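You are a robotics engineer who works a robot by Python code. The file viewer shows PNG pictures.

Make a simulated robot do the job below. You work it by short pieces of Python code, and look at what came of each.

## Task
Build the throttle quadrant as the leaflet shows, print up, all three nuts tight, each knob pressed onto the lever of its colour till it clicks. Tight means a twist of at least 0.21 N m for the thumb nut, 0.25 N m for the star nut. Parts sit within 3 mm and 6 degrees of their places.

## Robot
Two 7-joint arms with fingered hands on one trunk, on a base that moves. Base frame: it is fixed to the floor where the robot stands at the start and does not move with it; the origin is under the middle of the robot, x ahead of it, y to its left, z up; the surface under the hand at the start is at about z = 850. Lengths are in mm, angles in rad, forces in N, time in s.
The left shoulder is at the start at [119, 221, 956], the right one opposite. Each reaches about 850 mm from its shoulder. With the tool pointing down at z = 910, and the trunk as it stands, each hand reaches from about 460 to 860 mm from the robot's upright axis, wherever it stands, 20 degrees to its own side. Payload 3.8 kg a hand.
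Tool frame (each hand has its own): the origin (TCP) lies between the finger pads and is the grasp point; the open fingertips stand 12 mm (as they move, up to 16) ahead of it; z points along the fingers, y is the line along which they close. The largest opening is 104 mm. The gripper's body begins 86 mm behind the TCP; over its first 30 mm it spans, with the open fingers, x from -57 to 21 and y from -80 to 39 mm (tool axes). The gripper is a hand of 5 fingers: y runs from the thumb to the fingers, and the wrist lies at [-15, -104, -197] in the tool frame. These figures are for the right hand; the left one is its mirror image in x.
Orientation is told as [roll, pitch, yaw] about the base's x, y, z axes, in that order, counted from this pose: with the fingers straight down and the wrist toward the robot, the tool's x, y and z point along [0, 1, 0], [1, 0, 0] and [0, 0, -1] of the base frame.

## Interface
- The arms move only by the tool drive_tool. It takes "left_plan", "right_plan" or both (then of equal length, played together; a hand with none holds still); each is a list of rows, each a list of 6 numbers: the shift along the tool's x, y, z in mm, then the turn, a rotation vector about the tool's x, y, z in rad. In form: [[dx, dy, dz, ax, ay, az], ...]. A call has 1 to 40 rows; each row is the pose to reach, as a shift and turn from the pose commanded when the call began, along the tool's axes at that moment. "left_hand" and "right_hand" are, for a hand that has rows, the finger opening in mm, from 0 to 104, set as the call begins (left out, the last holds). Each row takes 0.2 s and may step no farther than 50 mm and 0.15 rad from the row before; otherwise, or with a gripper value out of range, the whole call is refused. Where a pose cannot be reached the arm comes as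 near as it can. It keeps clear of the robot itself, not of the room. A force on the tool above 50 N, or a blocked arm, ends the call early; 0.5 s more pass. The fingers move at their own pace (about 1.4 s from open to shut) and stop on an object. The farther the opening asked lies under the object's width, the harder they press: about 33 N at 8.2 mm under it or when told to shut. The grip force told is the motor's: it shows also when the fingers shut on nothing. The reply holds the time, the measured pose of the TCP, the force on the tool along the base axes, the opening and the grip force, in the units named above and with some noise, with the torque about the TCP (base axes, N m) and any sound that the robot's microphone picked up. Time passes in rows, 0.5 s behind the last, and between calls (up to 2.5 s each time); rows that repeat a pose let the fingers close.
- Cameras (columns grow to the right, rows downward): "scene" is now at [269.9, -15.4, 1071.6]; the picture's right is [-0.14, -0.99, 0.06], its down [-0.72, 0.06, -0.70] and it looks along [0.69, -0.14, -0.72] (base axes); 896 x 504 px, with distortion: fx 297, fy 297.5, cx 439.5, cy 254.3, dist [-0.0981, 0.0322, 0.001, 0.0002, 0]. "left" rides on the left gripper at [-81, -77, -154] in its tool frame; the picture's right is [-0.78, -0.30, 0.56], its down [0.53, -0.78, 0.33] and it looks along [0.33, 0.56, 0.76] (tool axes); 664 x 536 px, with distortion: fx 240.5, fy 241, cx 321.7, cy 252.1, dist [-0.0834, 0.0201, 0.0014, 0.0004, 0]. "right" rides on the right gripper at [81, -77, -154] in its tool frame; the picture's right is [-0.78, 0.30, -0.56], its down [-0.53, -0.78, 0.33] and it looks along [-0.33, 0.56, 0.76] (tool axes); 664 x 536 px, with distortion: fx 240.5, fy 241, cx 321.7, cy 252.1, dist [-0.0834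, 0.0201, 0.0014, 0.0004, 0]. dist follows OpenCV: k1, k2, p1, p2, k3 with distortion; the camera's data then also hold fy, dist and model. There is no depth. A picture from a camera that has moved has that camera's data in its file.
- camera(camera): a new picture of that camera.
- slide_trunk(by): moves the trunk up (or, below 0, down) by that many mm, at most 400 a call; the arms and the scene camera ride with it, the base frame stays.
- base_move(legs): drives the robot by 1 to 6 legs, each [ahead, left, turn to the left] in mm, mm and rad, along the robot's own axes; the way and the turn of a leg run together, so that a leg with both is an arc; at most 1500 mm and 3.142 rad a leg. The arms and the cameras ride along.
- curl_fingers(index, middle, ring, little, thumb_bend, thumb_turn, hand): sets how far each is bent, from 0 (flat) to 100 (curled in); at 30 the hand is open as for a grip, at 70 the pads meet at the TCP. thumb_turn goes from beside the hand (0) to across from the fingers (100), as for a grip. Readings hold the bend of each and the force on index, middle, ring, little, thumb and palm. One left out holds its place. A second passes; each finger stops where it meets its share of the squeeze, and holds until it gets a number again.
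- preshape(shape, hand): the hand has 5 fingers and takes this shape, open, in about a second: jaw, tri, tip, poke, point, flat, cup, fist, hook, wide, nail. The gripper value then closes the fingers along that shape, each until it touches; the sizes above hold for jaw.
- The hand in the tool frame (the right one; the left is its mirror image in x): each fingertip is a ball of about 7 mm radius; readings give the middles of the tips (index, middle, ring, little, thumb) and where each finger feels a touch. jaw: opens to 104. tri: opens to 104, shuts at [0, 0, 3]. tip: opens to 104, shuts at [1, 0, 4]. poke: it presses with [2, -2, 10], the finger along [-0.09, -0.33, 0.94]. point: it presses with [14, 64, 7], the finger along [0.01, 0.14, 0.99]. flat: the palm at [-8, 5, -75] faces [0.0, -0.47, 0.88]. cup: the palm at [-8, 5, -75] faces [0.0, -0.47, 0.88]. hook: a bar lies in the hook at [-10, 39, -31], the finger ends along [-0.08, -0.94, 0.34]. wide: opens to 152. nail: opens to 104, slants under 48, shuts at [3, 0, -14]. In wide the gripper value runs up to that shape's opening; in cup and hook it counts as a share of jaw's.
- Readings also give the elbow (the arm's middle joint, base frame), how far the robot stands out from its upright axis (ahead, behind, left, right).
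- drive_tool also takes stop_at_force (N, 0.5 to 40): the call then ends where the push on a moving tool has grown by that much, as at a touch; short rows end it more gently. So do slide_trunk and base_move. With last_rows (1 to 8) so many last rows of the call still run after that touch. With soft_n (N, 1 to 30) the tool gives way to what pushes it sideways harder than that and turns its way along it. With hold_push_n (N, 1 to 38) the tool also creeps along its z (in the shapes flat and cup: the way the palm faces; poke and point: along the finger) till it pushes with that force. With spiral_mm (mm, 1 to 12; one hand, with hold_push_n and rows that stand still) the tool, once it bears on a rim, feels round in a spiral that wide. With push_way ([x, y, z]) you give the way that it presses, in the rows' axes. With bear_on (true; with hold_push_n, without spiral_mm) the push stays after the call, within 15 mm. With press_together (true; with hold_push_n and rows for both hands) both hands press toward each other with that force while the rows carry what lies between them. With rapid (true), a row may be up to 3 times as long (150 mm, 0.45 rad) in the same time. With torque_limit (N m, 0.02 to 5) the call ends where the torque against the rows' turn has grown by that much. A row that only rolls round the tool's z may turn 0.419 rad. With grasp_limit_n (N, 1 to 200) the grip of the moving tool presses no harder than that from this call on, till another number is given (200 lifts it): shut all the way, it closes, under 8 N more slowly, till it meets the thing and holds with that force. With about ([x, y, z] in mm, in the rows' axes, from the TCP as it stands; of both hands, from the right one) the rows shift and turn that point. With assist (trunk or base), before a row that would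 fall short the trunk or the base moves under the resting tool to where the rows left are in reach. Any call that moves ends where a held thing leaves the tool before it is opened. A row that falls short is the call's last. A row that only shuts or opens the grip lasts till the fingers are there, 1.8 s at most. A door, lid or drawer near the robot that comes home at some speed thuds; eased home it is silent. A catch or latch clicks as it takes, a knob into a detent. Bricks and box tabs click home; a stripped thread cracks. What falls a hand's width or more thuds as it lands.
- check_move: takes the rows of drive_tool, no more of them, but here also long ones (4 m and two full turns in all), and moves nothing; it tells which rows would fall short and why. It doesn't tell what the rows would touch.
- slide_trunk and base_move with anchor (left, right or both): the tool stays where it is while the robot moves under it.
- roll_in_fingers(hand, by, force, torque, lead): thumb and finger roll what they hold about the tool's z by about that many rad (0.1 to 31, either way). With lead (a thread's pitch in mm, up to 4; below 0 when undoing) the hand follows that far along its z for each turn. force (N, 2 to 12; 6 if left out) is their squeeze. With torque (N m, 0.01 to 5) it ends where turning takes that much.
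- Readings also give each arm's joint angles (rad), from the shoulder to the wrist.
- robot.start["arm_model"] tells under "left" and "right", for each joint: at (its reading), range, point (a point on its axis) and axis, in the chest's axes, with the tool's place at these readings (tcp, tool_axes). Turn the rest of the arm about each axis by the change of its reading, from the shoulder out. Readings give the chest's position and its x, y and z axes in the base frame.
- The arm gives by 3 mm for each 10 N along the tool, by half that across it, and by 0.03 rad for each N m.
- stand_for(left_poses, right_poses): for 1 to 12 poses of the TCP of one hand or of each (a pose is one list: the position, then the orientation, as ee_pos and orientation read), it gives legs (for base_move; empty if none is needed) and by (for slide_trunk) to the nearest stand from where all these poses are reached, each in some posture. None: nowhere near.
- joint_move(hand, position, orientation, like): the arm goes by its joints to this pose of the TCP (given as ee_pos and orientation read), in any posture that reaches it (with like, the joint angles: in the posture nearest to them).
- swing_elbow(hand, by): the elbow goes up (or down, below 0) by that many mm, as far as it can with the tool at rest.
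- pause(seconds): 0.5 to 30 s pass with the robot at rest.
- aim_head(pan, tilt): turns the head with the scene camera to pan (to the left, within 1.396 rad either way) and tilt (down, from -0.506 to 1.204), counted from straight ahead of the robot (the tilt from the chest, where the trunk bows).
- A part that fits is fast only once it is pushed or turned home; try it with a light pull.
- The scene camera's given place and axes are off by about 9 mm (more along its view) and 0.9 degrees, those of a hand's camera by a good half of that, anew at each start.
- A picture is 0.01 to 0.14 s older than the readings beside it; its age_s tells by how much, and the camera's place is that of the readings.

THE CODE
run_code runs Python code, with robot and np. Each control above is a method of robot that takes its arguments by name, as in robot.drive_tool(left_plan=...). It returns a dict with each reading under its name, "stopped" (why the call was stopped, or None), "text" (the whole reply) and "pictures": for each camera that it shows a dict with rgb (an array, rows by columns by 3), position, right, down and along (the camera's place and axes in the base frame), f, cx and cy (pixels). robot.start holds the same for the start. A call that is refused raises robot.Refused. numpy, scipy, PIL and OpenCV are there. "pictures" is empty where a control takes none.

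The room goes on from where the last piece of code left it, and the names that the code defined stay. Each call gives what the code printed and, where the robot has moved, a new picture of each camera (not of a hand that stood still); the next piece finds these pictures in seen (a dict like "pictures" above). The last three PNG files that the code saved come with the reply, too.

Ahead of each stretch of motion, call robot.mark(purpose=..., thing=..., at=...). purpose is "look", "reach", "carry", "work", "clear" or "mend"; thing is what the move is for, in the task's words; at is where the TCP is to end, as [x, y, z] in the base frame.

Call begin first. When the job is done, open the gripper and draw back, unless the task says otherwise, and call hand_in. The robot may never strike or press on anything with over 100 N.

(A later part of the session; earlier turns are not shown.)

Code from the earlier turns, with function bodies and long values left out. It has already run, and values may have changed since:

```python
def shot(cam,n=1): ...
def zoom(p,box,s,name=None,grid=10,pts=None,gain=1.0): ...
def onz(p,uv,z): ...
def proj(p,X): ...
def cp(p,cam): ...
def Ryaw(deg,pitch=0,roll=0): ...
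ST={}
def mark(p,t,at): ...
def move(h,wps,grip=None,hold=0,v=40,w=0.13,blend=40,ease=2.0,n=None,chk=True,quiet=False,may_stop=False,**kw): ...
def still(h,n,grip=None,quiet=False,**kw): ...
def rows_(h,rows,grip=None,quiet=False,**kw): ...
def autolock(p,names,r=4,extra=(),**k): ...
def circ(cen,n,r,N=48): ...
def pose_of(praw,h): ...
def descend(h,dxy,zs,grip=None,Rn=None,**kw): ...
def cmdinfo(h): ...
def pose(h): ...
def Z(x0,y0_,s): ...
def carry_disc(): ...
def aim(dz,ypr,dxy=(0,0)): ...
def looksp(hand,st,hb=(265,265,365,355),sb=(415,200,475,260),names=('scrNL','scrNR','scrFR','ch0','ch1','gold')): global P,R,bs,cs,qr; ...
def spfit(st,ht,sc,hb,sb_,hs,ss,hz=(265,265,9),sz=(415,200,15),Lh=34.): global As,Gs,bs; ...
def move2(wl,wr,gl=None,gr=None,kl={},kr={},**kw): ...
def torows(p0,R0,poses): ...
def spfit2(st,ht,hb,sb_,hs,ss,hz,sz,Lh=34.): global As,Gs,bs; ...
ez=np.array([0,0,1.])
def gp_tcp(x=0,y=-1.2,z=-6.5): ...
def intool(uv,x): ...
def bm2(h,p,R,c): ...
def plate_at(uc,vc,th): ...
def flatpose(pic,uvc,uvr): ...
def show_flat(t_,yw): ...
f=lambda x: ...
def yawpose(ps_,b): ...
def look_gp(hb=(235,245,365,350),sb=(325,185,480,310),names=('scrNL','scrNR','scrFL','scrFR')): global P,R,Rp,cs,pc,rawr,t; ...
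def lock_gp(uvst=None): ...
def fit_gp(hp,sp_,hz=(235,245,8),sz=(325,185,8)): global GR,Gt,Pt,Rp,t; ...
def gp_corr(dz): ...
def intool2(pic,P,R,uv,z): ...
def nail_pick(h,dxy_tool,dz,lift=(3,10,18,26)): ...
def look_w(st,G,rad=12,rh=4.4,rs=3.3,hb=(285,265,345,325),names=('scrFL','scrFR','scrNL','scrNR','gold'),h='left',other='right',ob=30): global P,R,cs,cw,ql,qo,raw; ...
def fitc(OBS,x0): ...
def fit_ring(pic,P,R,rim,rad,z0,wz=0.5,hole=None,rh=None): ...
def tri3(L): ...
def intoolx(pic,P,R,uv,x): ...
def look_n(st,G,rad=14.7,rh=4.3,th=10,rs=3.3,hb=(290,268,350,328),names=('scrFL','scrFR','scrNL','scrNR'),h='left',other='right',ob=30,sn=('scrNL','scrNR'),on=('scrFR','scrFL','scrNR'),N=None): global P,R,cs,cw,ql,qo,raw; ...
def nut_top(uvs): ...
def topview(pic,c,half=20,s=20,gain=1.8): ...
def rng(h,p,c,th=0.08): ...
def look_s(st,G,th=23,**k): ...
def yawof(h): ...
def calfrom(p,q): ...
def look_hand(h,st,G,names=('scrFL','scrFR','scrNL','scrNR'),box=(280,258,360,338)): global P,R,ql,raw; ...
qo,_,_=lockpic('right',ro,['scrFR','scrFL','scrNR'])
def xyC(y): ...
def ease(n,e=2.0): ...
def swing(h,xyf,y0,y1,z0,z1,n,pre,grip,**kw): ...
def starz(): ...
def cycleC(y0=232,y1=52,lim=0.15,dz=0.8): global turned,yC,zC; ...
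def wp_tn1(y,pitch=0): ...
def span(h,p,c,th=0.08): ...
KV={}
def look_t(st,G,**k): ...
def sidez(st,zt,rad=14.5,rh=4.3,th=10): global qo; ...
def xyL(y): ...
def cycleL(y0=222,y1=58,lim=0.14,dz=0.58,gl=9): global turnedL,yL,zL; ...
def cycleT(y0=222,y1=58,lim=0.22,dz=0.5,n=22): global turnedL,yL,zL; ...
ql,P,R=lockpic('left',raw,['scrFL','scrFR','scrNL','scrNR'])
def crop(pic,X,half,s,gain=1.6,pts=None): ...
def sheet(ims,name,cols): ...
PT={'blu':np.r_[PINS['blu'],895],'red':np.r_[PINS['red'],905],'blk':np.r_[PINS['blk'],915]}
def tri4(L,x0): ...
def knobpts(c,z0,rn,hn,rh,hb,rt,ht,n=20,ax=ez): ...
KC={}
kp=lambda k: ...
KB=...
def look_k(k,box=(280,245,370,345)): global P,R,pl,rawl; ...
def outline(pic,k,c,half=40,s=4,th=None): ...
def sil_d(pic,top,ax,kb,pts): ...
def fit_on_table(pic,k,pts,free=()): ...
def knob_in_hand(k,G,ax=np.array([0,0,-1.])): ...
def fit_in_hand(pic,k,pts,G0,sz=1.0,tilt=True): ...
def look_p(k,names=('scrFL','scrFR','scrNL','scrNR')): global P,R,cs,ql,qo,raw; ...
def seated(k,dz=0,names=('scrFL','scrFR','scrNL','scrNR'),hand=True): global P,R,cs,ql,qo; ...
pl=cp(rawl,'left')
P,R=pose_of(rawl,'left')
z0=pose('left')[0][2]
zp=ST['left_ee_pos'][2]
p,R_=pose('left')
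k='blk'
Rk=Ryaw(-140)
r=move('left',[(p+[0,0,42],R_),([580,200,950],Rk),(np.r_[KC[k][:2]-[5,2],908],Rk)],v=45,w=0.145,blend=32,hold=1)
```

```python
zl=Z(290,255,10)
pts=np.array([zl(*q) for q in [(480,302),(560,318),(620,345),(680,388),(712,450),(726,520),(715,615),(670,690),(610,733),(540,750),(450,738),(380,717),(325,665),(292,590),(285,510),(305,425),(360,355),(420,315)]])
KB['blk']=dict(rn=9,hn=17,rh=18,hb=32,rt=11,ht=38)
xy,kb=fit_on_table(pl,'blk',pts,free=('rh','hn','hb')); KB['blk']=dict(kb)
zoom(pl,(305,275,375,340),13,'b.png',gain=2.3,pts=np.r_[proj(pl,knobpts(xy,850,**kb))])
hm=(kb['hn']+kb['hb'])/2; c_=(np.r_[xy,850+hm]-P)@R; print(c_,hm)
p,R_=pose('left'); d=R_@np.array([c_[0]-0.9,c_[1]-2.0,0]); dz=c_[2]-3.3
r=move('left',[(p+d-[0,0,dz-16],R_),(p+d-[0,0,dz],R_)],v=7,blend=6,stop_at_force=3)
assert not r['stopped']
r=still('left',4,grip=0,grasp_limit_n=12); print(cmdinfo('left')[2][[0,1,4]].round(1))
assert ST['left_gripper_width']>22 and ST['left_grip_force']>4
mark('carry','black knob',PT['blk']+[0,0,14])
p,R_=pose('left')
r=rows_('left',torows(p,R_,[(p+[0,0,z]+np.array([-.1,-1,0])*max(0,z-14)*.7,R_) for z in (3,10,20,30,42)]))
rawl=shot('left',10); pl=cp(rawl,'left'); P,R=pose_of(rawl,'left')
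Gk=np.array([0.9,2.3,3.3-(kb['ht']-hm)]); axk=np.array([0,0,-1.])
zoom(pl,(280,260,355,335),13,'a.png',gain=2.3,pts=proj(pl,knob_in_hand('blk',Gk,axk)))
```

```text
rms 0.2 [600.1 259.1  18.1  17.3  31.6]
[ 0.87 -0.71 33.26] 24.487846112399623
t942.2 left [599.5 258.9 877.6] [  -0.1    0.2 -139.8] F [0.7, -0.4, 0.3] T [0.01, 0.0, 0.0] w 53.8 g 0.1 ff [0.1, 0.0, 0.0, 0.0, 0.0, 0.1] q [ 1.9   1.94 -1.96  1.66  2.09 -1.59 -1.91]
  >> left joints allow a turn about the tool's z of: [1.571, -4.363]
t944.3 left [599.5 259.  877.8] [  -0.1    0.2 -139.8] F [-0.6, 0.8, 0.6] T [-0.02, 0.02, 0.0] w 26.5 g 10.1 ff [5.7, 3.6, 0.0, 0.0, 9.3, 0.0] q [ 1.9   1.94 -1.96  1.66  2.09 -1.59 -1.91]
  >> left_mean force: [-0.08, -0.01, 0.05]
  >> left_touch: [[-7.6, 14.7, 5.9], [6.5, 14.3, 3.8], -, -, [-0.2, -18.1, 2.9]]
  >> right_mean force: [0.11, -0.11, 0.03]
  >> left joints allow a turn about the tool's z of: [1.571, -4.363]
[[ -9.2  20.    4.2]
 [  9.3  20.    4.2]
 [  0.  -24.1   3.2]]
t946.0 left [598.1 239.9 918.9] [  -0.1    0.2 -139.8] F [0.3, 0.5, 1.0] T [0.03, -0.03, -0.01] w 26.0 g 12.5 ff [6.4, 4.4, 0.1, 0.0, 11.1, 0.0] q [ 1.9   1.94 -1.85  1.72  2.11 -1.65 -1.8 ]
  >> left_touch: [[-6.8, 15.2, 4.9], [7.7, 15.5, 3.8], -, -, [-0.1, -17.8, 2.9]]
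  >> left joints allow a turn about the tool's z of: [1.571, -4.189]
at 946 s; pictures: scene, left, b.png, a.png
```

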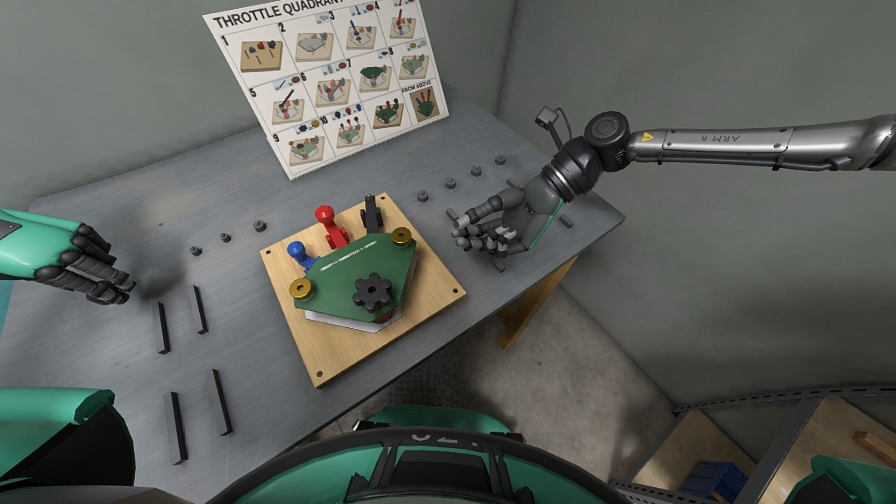

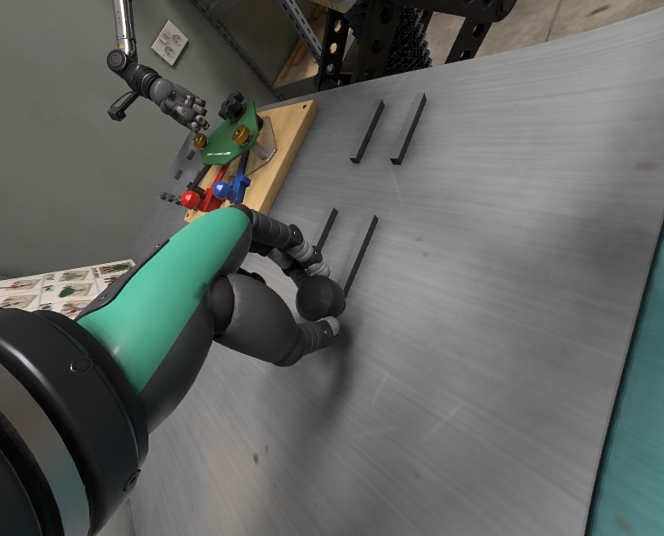

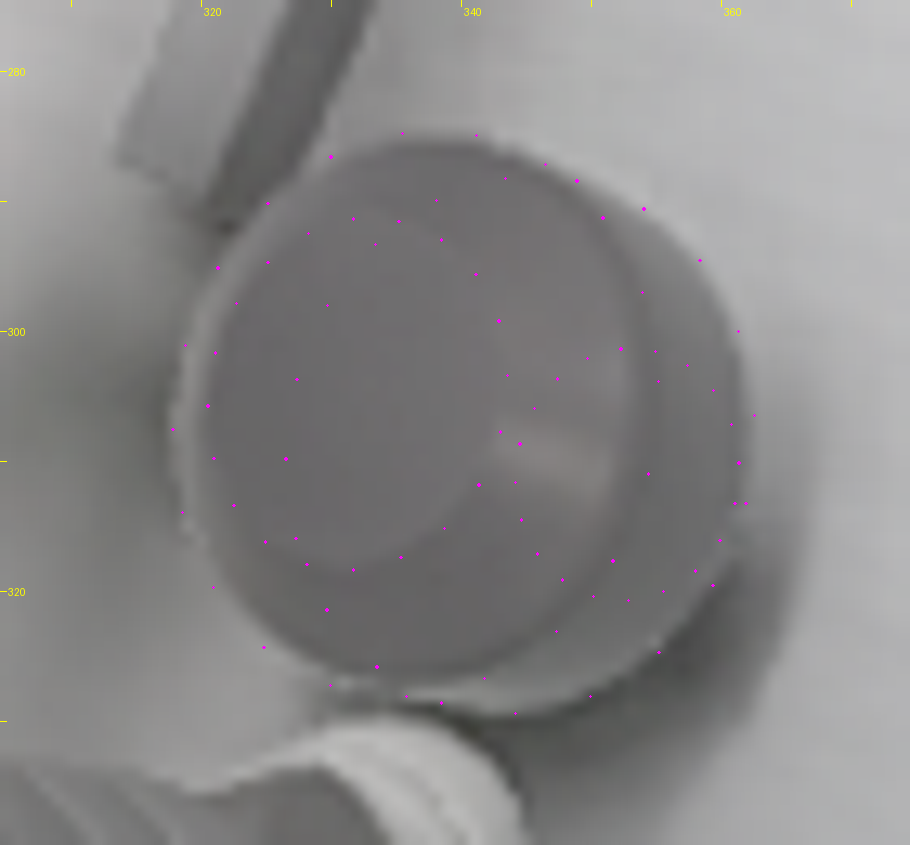

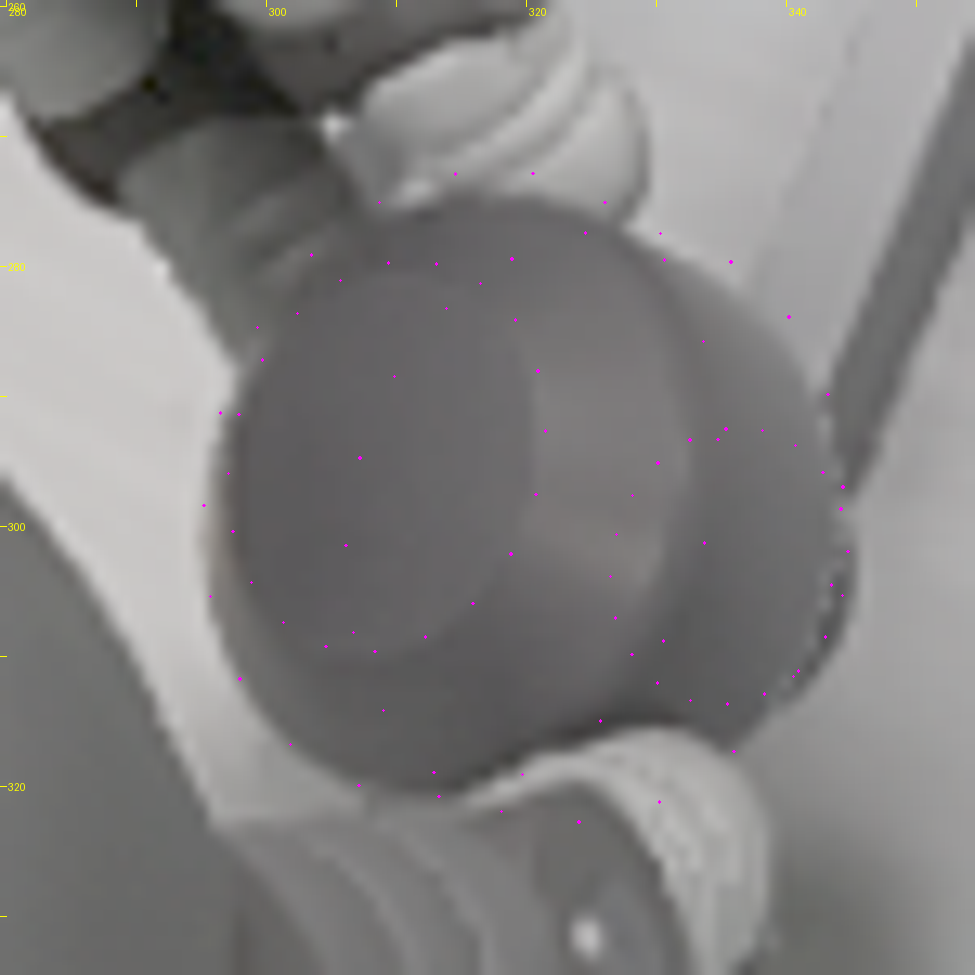

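```python
Gk=np.array([1.1,1.65,Gk[2]]); Bk=Gk-axk*KB['blk']['ht']
Rp=Ryaw(-140); tgt=PT['blk']+[0,0,5.5]-Rp@Bk-[4.0,3.5,-0.3]
r=move('left',[([585,90,965],Rp),([545,-120,978],Rp),(tgt+[0,0,20],Rp),(tgt,Rp)],v=40,blend=30,hold=2)
look_p('blk')
```

```text
t949.5 left [ 483.8 -152.6  948.3] [  -0.2    0.2 -139.8] F [0.3, 0.2, -0.1] T [-0.01, -0.02, 0.05] w 27.0 g 12.1 ff [6.9, 5.2, 0.1, 0.0, 11.9, 0.1] q [ 1.89  0.95 -1.88  1.69  2.24 -1.04 -1.09]
  >> left_mean force: [0.02, -0.25, -0.28]
  >> left_touch: [[-6.8, 15.1, 3.6], [7.5, 14.9, 3.4], -, -, [-0.2, -18.8, 3.0]]
  >> right_mean force: [0.03, 0.36, -0.2]
  >> left joints allow a turn about the tool's z of: [2.269, -3.84]
relock [ 2.   1.2 -2.5] [ 0.02 -0.03 -0.  ] res 0.46
bottom - pin top [-3.34 -1.39  5.3 ] true-cmd [ 0.87  1.94 -0.99]
relock [-0.2 -0.   0.3] [-0.05  0.04  0.  ] res 0.07
Traceback (most recent call last):
  File "code383", line 23, in look_p
    ro=shot('right',8); qo,_,_=lockpic('right',ro,['scrFR','scrFL','scrNR']); c_=proj(qo,PT[k]+[0,0,12])[0].round().astype(int); ob=24 if k!='blk' else 36
                               ~~~~~~~^^^^^^^^^^^^^^^^^^^^^^^^^^^^^^^^^^^^^^
  File "code112", line 24, in lockpic
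    q=relock(pc,pairs,sp=1.1,sr=0.0008); P,R=pose_of(raw,h)
  File "code79", line 9, in relock
    s=least_squares(lambda x:np.r_[((proj(mk(x),X)-U)/0.4).ravel(),x[:3]/sp,x[3:]/sr],np.zeros(6))
  File "code79", line 9, in <lambda>
    s=least_squares(lambda x:np.r_[((proj(mk(x),X)-U)/0.4).ravel(),x[:3]/sp,x[3:]/sr],np.zeros(6))
                                     ~~~~~~~~~~~~~^~
ValueError: operands could not be broadcast together with shapes (0,2) (0,)
at 949 s; pictures: scene, left, a.png, b.png
```

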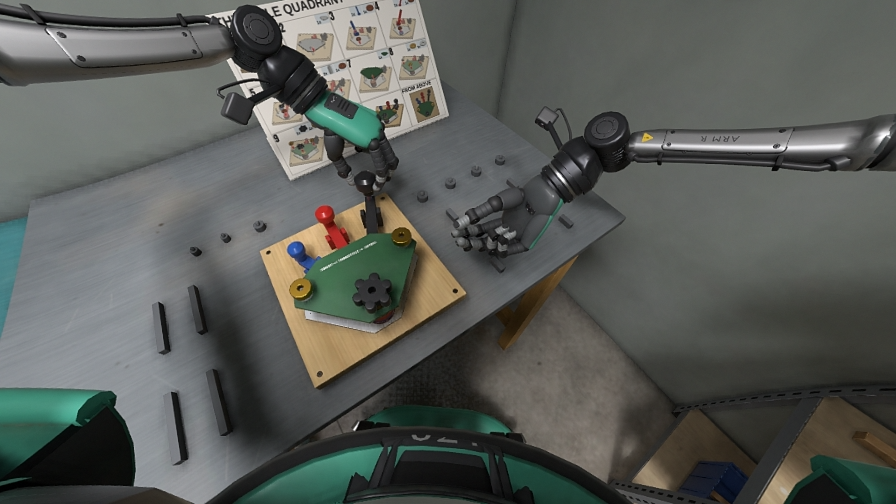

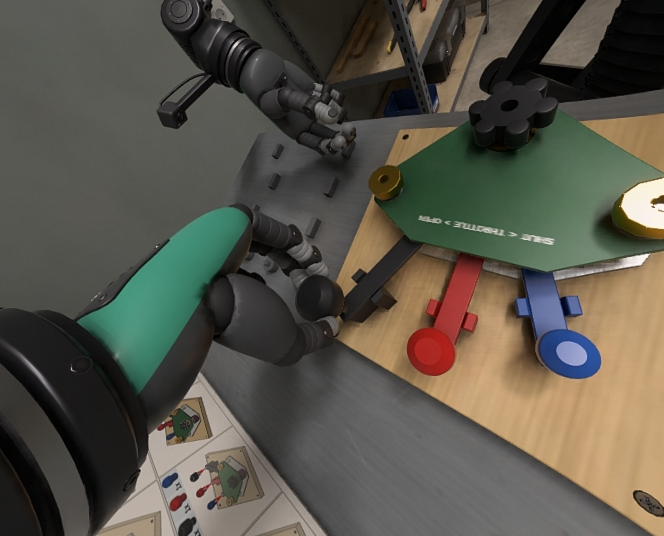

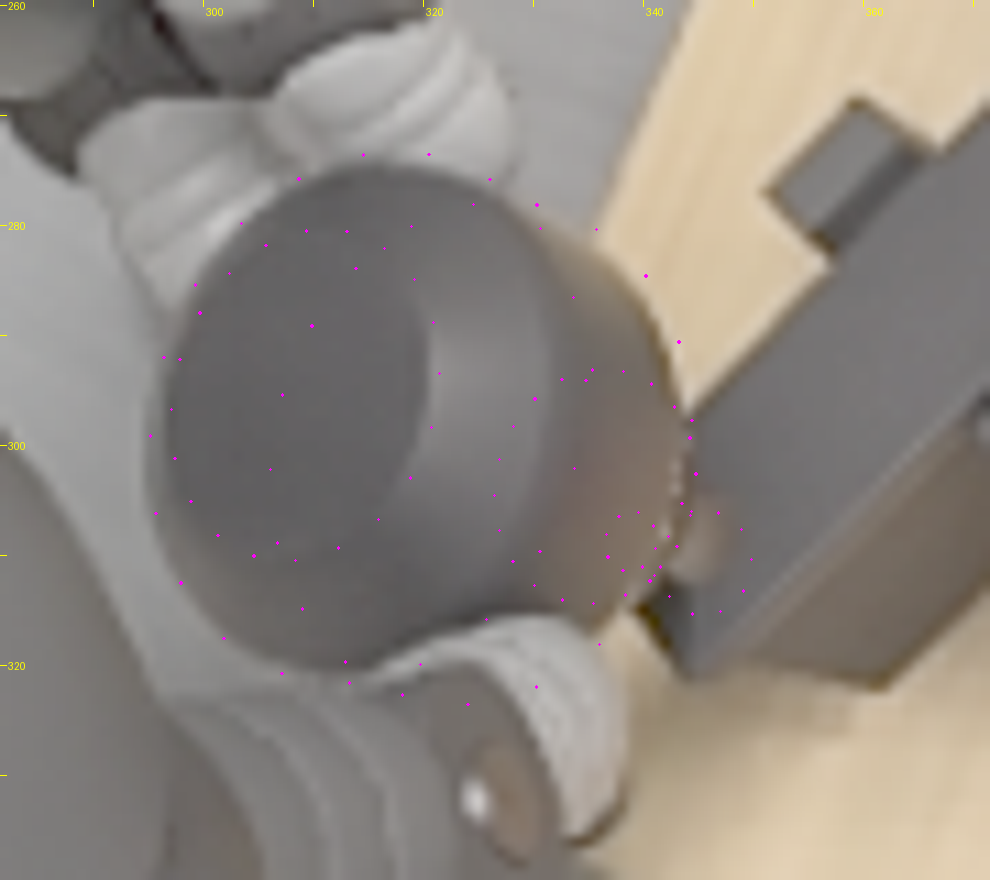

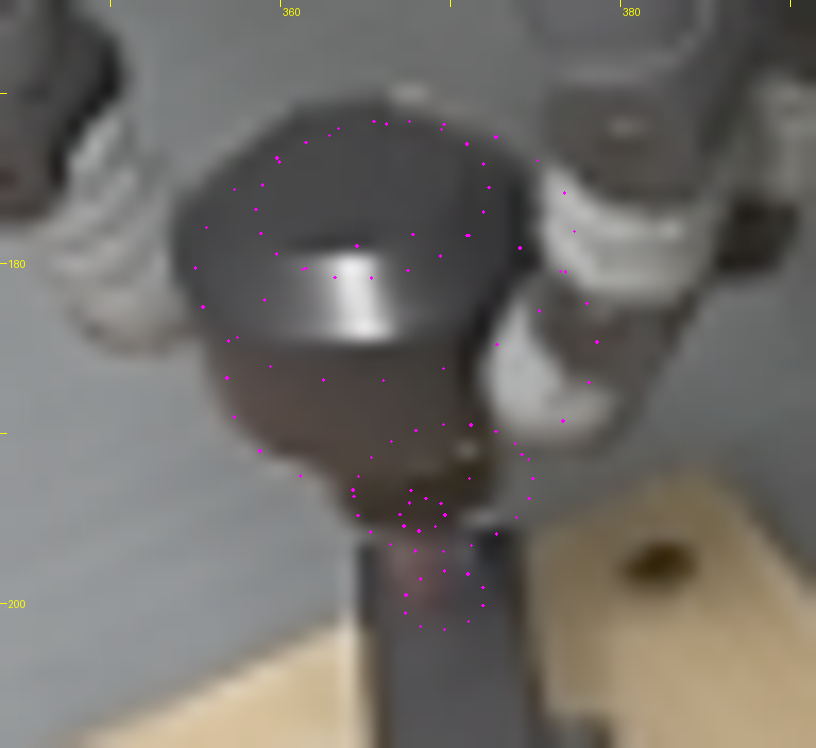

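```python
pb=onz(ql,(343.7,308.3),903.3); b=P+R@Bk; print('hand view: pin',pb.round(1),'bottom-pin',(b-pb).round(2))
ro=shot('right',16); q2=dict(qo); q2['rgb']=ro['rgb']; print(np.array(ro['position'])-np.array(KV['R1']['position']))
Q=np.r_[knobpts(PT['blk'],PT['blk'][2]+5.3,**KB['blk']),circ(PT['blk'],ez,2.3,8),circ(PT['blk']-[0,0,12],ez,4.2,10)]
crop(q2,PT['blk']+[0,0,14],34,13,gain=2.2,pts=Q).save('c.png')
cs=autolock(cp(shot('scene',16),'scene'),['scrNL','scrNR','scrFL','scrFR'],3); crop(cs,PT['blk']+[0,0,14],20,21,gain=2.2,pts=Q).save('b.png')
```

```text
hand view: pin [ 486.1 -152.8  903.3] bottom-pin [-1.75  0.68 16.84]
[-9.64 -3.53  5.42]
relock [-0.5  0.2  0.5] [-0.08  0.   -0.03] res 0.16
at 949 s; pictures: c.png, b.png
```

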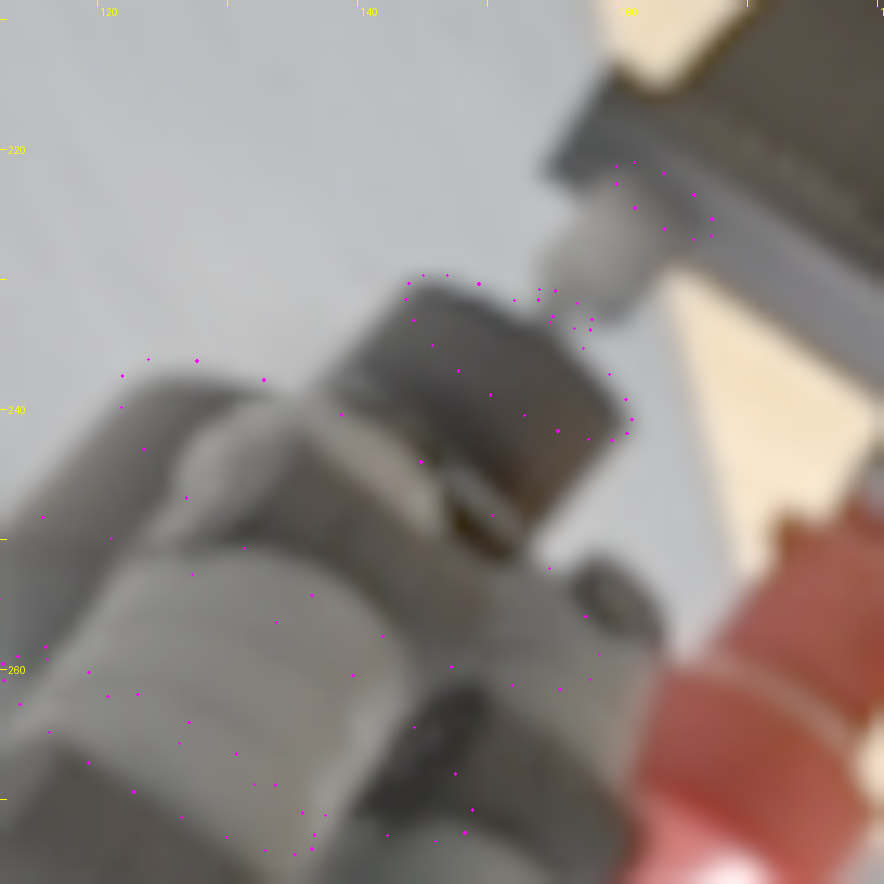

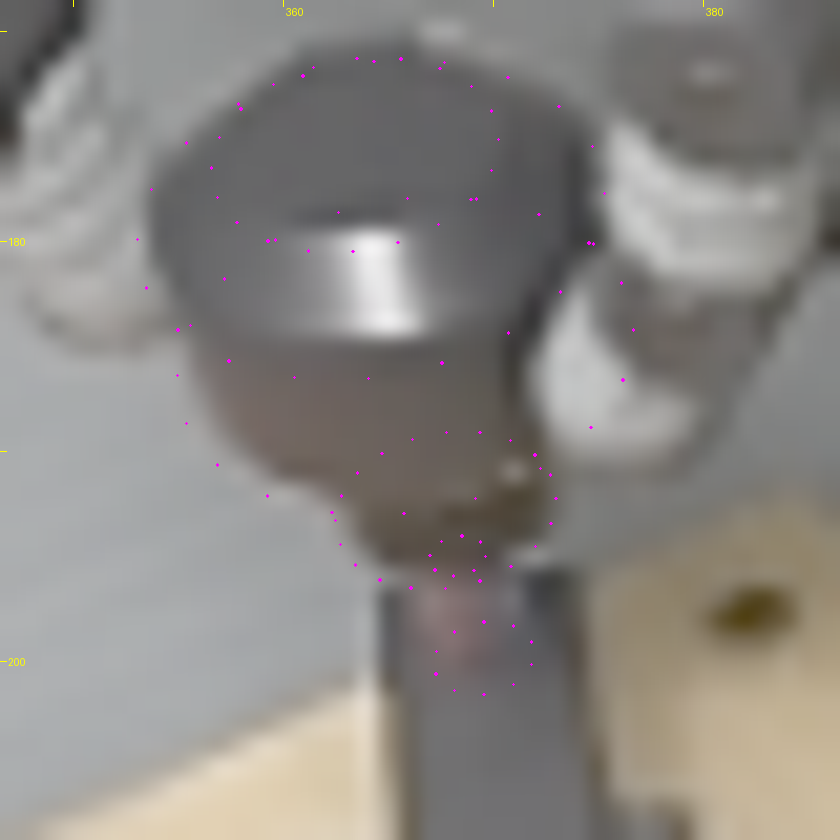

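```python
mark('work','black knob',pose('left')[0]-[0,0,17])
z0=pose('left')[0][2]
r=descend('left',(0.7,0.0),[1.5]+list(1.5+np.arange(1,12)*1.5),stop_at_force=4.5)
print('went down',z0-pose('left')[0][2],r['left_fingertips'])
def look_b():
    global ql,P,R,cs
    raw=shot('left',8); ql=cp(raw,'left'); P,R=pose_of(raw,'left')
    zoom(ql,(282,260,372,340),11,'a.png',gain=2.3,pts=proj(ql,knob_in_hand('blk',Gk,axk)))
    Q=knobpts(PT['blk'],PT['blk'][2]-11.5,**KB['blk'])
    ro=shot('right',16); q2=dict(qo); q2['rgb']=ro['rgb']; crop(q2,PT['blk']+[0,0,6],34,13,gain=2.2,pts=Q).save('c.png')
    cs=autolock(cp(shot('scene',12),'scene'),['scrNL','scrNR','scrFL'],3); crop(cs,PT['blk']+[0,0,6],20,21,gain=2.2,pts=Q).save('b.png')
look_b()
```

```text
t952.7 left [ 483.7 -152.4  932.1] [  -0.1    0.1 -139.8] F [-0.2, 0.7, 1.3] T [-0.01, 0.05, 0.01] w 23.9 g 12.1 ff [6.4, 4.8, 0.0, 0.1, 11.1, 0.0] q [ 1.85  0.94 -1.88  1.68  2.22 -1.02 -1.1 ]
  >> left_touch: [[-7.4, 15.5, 4.6], [8.2, 14.9, 3.8], -, -, [-0.1, -17.9, 3.6]]
  >> left joints allow a turn about the tool's z of: [2.269, -3.491]
  >> heard: snap
  >> stopped in row 12 (left hand): the force on the tool changed by as much as was asked; the commanded pose now lies on the row's line, as far along as the tool got
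went down 16.50000213897681 [[-8.9, 18.2, 3.7], [8.8, 18.4, 3.0], [24.3, -4.3, -65.8], [37.3, -5.7, -70.7], [-0.2, -22.4, 2.9]]
relock [-0.2 -0.1  0.3] [-0.05  0.02 -0.03] res 0.06
at 953 s; pictures: scene, left, a.png, c.png, b.png
```

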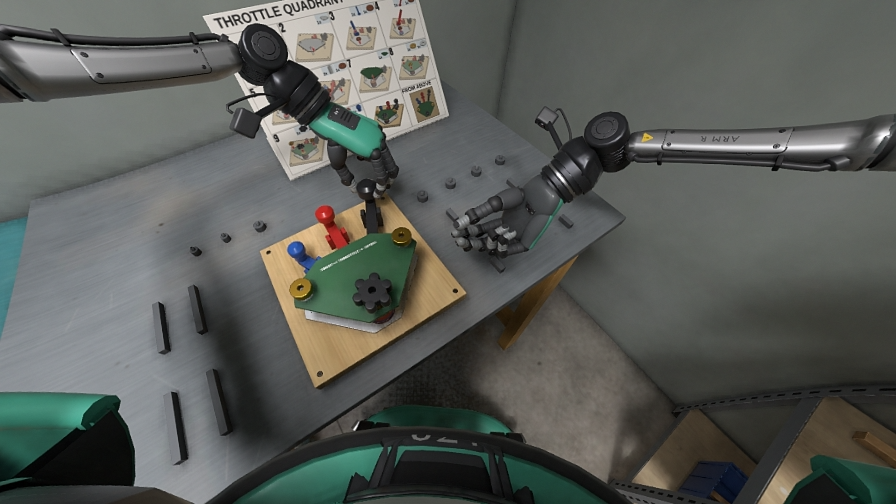

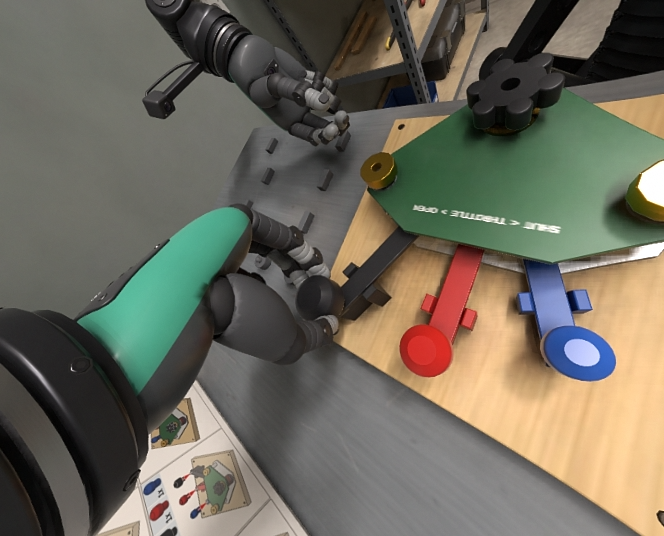

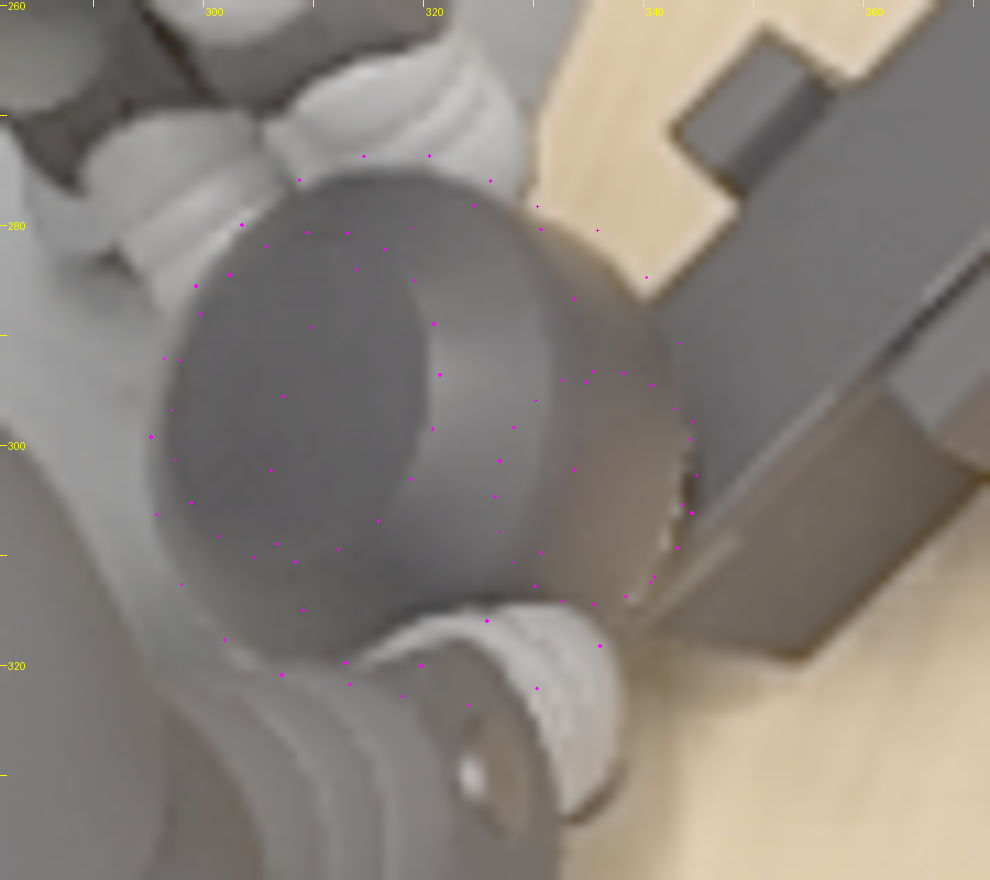

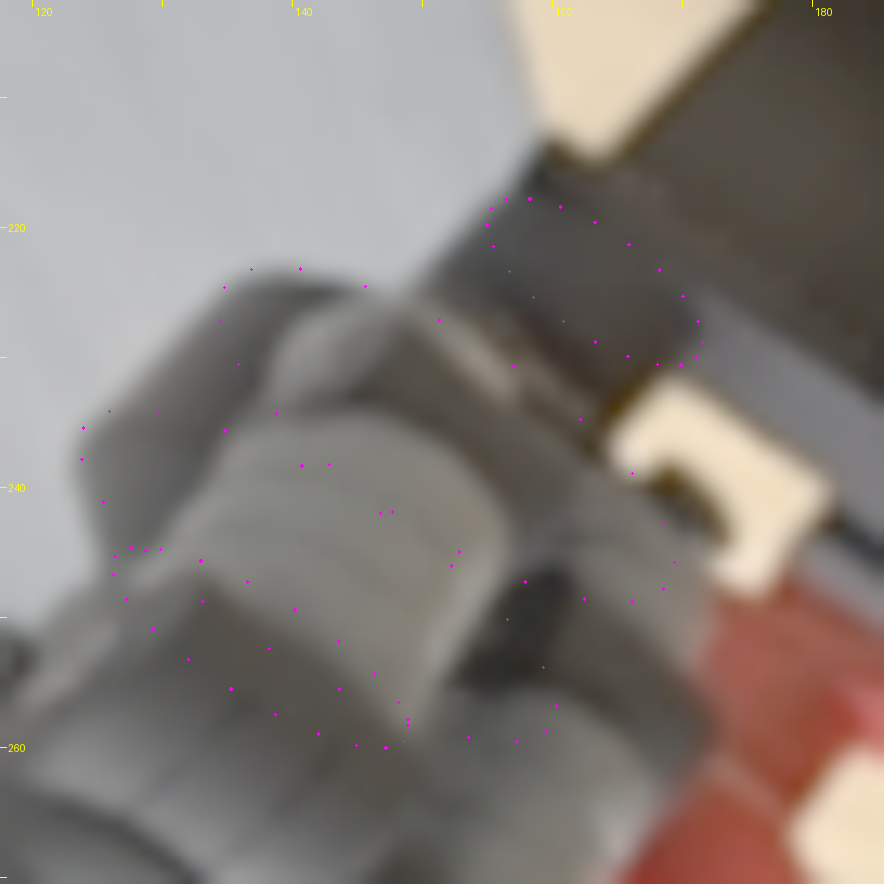

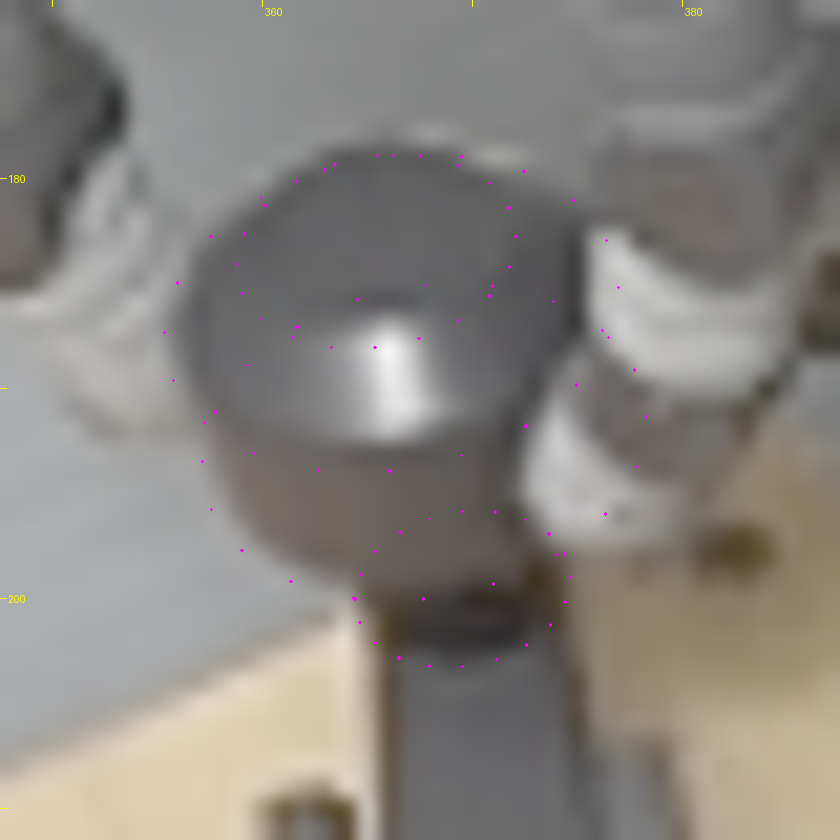

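```python
r=descend('left',(0,0),[0,1.3,2.6,3.8,3.8,3.8],grip=0,grasp_limit_n=22); zp=ST['left_ee_pos'][2]
r=descend('left',(0,0),[-2,-3.8,-5.2,-6.2,-6.2,-6.2]); print('rose',ST['left_ee_pos'][2]-zp)
look_b()
```

```text
t954.0 left [ 483.4 -152.7  932. ] [  -0.1   -0.1 -139.7] F [-0.5, 0.9, 7.2] T [-0.01, 0.04, 0.0] w 20.3 g 21.6 ff [12.0, 11.0, 0.0, 0.0, 21.2, 0.0] q [ 1.85  0.94 -1.88  1.68  2.22 -1.02 -1.1 ]
  >> left_mean force: [-0.34, 1.02, 6.37]
  >> left_touch: [[-6.8, 14.7, 5.2], [7.3, 14.9, 3.9], -, -, [0.4, -19.5, 2.7]]
  >> right_mean force: [0.54, -0.18, -0.05]
  >> left joints allow a turn about the tool's z of: [2.269, -3.84]
t955.3 left [ 484.5 -151.7  933. ] [  -0.2    0.1 -139.8] F [-0.8, 0.0, -3.6] T [-0.02, 0.03, 0.04] w 19.6 g 22.0 ff [11.7, 12.6, 0.0, 0.0, 19.2, 0.1] q [ 1.85  0.94 -1.88  1.68  2.22 -1.02 -1.1 ]
  >> left_mean force: [-1.25, 0.53, -3.83]
  >> left_touch: [[-8.1, 14.5, 4.8], [7.1, 15.2, 5.6], -, -, [-0.3, -18.9, 3.1]]
  >> right_mean force: [-0.17, -0.13, -0.06]
  >> left joints allow a turn about the tool's z of: [2.269, -3.84]
rose 1.0
relock [-0.4  0.   0.5] [-0.05  0.02 -0.02] res 0.13
at 955 s; pictures: scene, left, a.png, c.png, b.png
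```

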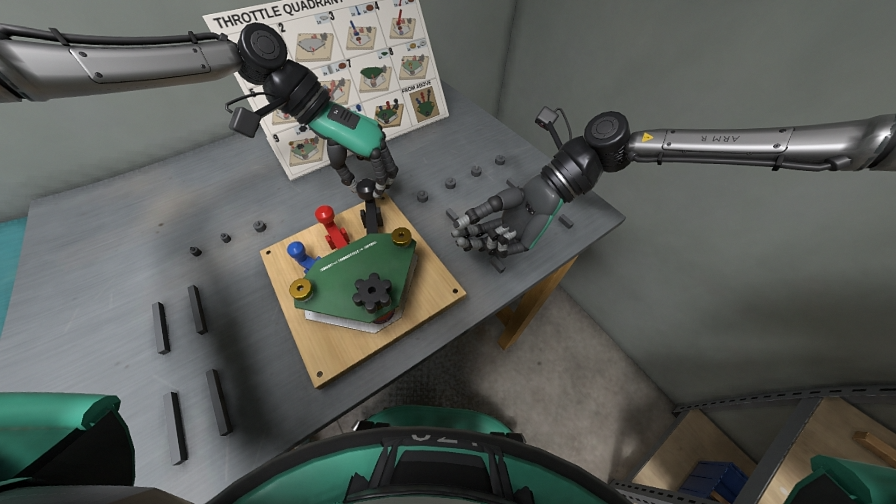

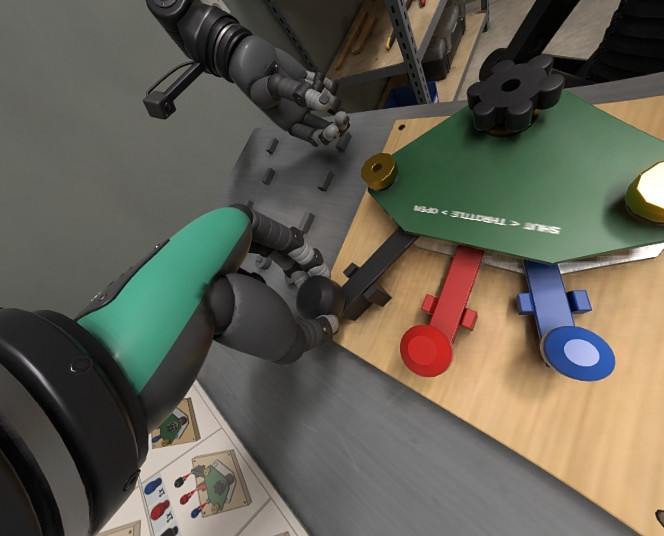

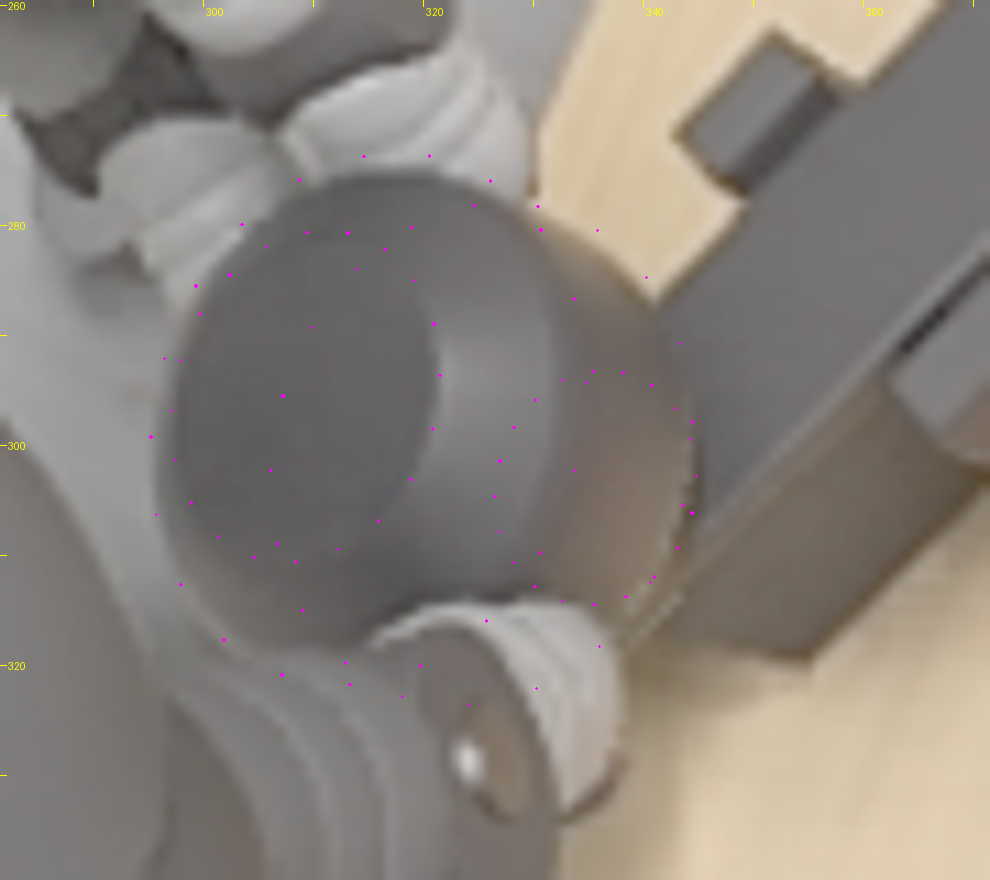

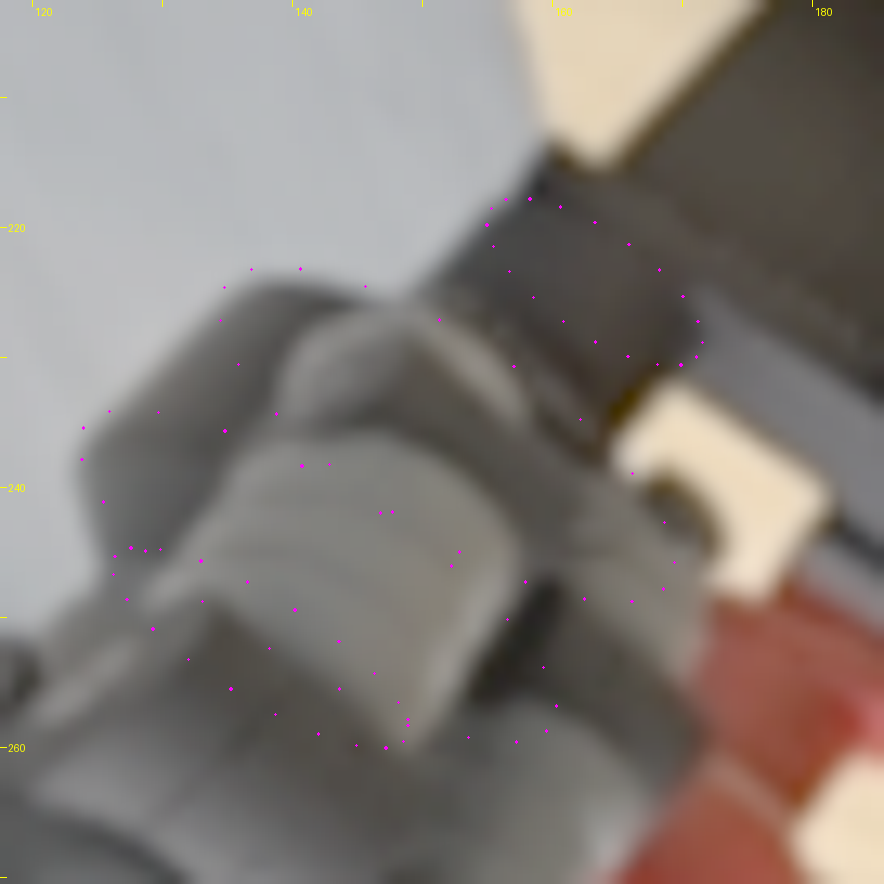

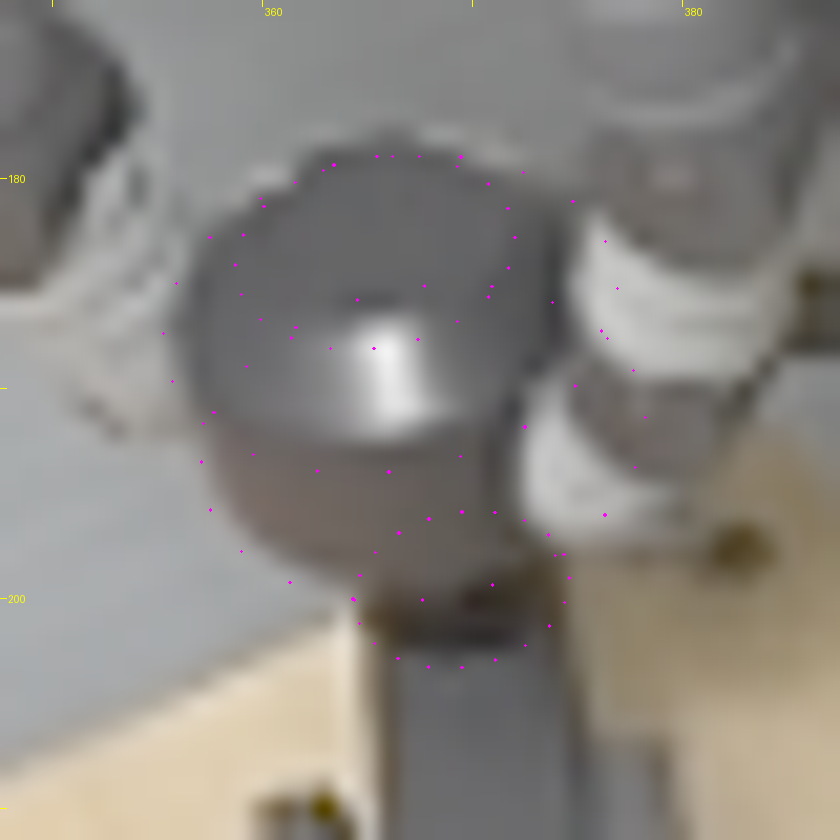

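```python
r=descend('left',(0,0),[1.8],quiet=True)
p,R_=pose('left'); pr,Rr=pose('right')
endL=np.array([560,-20,1060.]); mark('clear','black knob',endL)
r=still('left',2,grip=70,quiet=True,grasp_limit_n=200)
r=move2([(p+[0,0,55],R_),(endL,Ryaw(-140))],[(pr-Rr[:,2]*80+[0,0,70],Rr)],gl=80,gr=80,kl=dict(v=35,blend=30),kr=dict(v=20))
FS=shot('scene',16); FL=shot('left',16); FR=shot('right',16)
zoom(FS,(240,160,480,400),4,'a.png',gain=1.4)
```

```text
>> left_touch: [[-7.9, 15.5, 5.4], [6.7, 14.9, 4.4], -, -, [-0.5, -18.3, 3.1]]
  >> left_mean force: [-0.45, 0.12, 0.11]
  >> right_mean force: [-0.22, -0.15, -0.06]
t959.9 left [ 557.8  -20.1 1060.6] [  -0.1   -0.1 -139.7] F [0.6, 0.4, -0.2] T [0.02, 0.02, -0.03] w 79.5 g 0.0 ff [0.1, 0.0, 0.0, 0.0, 0.0, 0.0] q [ 2.06  1.31 -1.76  1.71  2.29 -1.48 -1.18]
t959.9 right [ 275.7 -266.1 1018.6] [   0.6   86.2 -112.9] F [-0.9, 0.3, -0.2] T [0.0, -0.02, 0.01] w 81.1 g 0.0 ff [0.1, 0.1, 0.0, 0.1, 0.0, 0.0] q [ 2.02  0.95 -2.09  1.72 -0.51  1.19 -1.61]
  >> left joints allow a turn about the tool's z of: [1.92, -4.014]
  >> right joints allow a turn about the tool's z of: [1.222, -1.222]
at 960 s; pictures: scene, right, left, a.png
```

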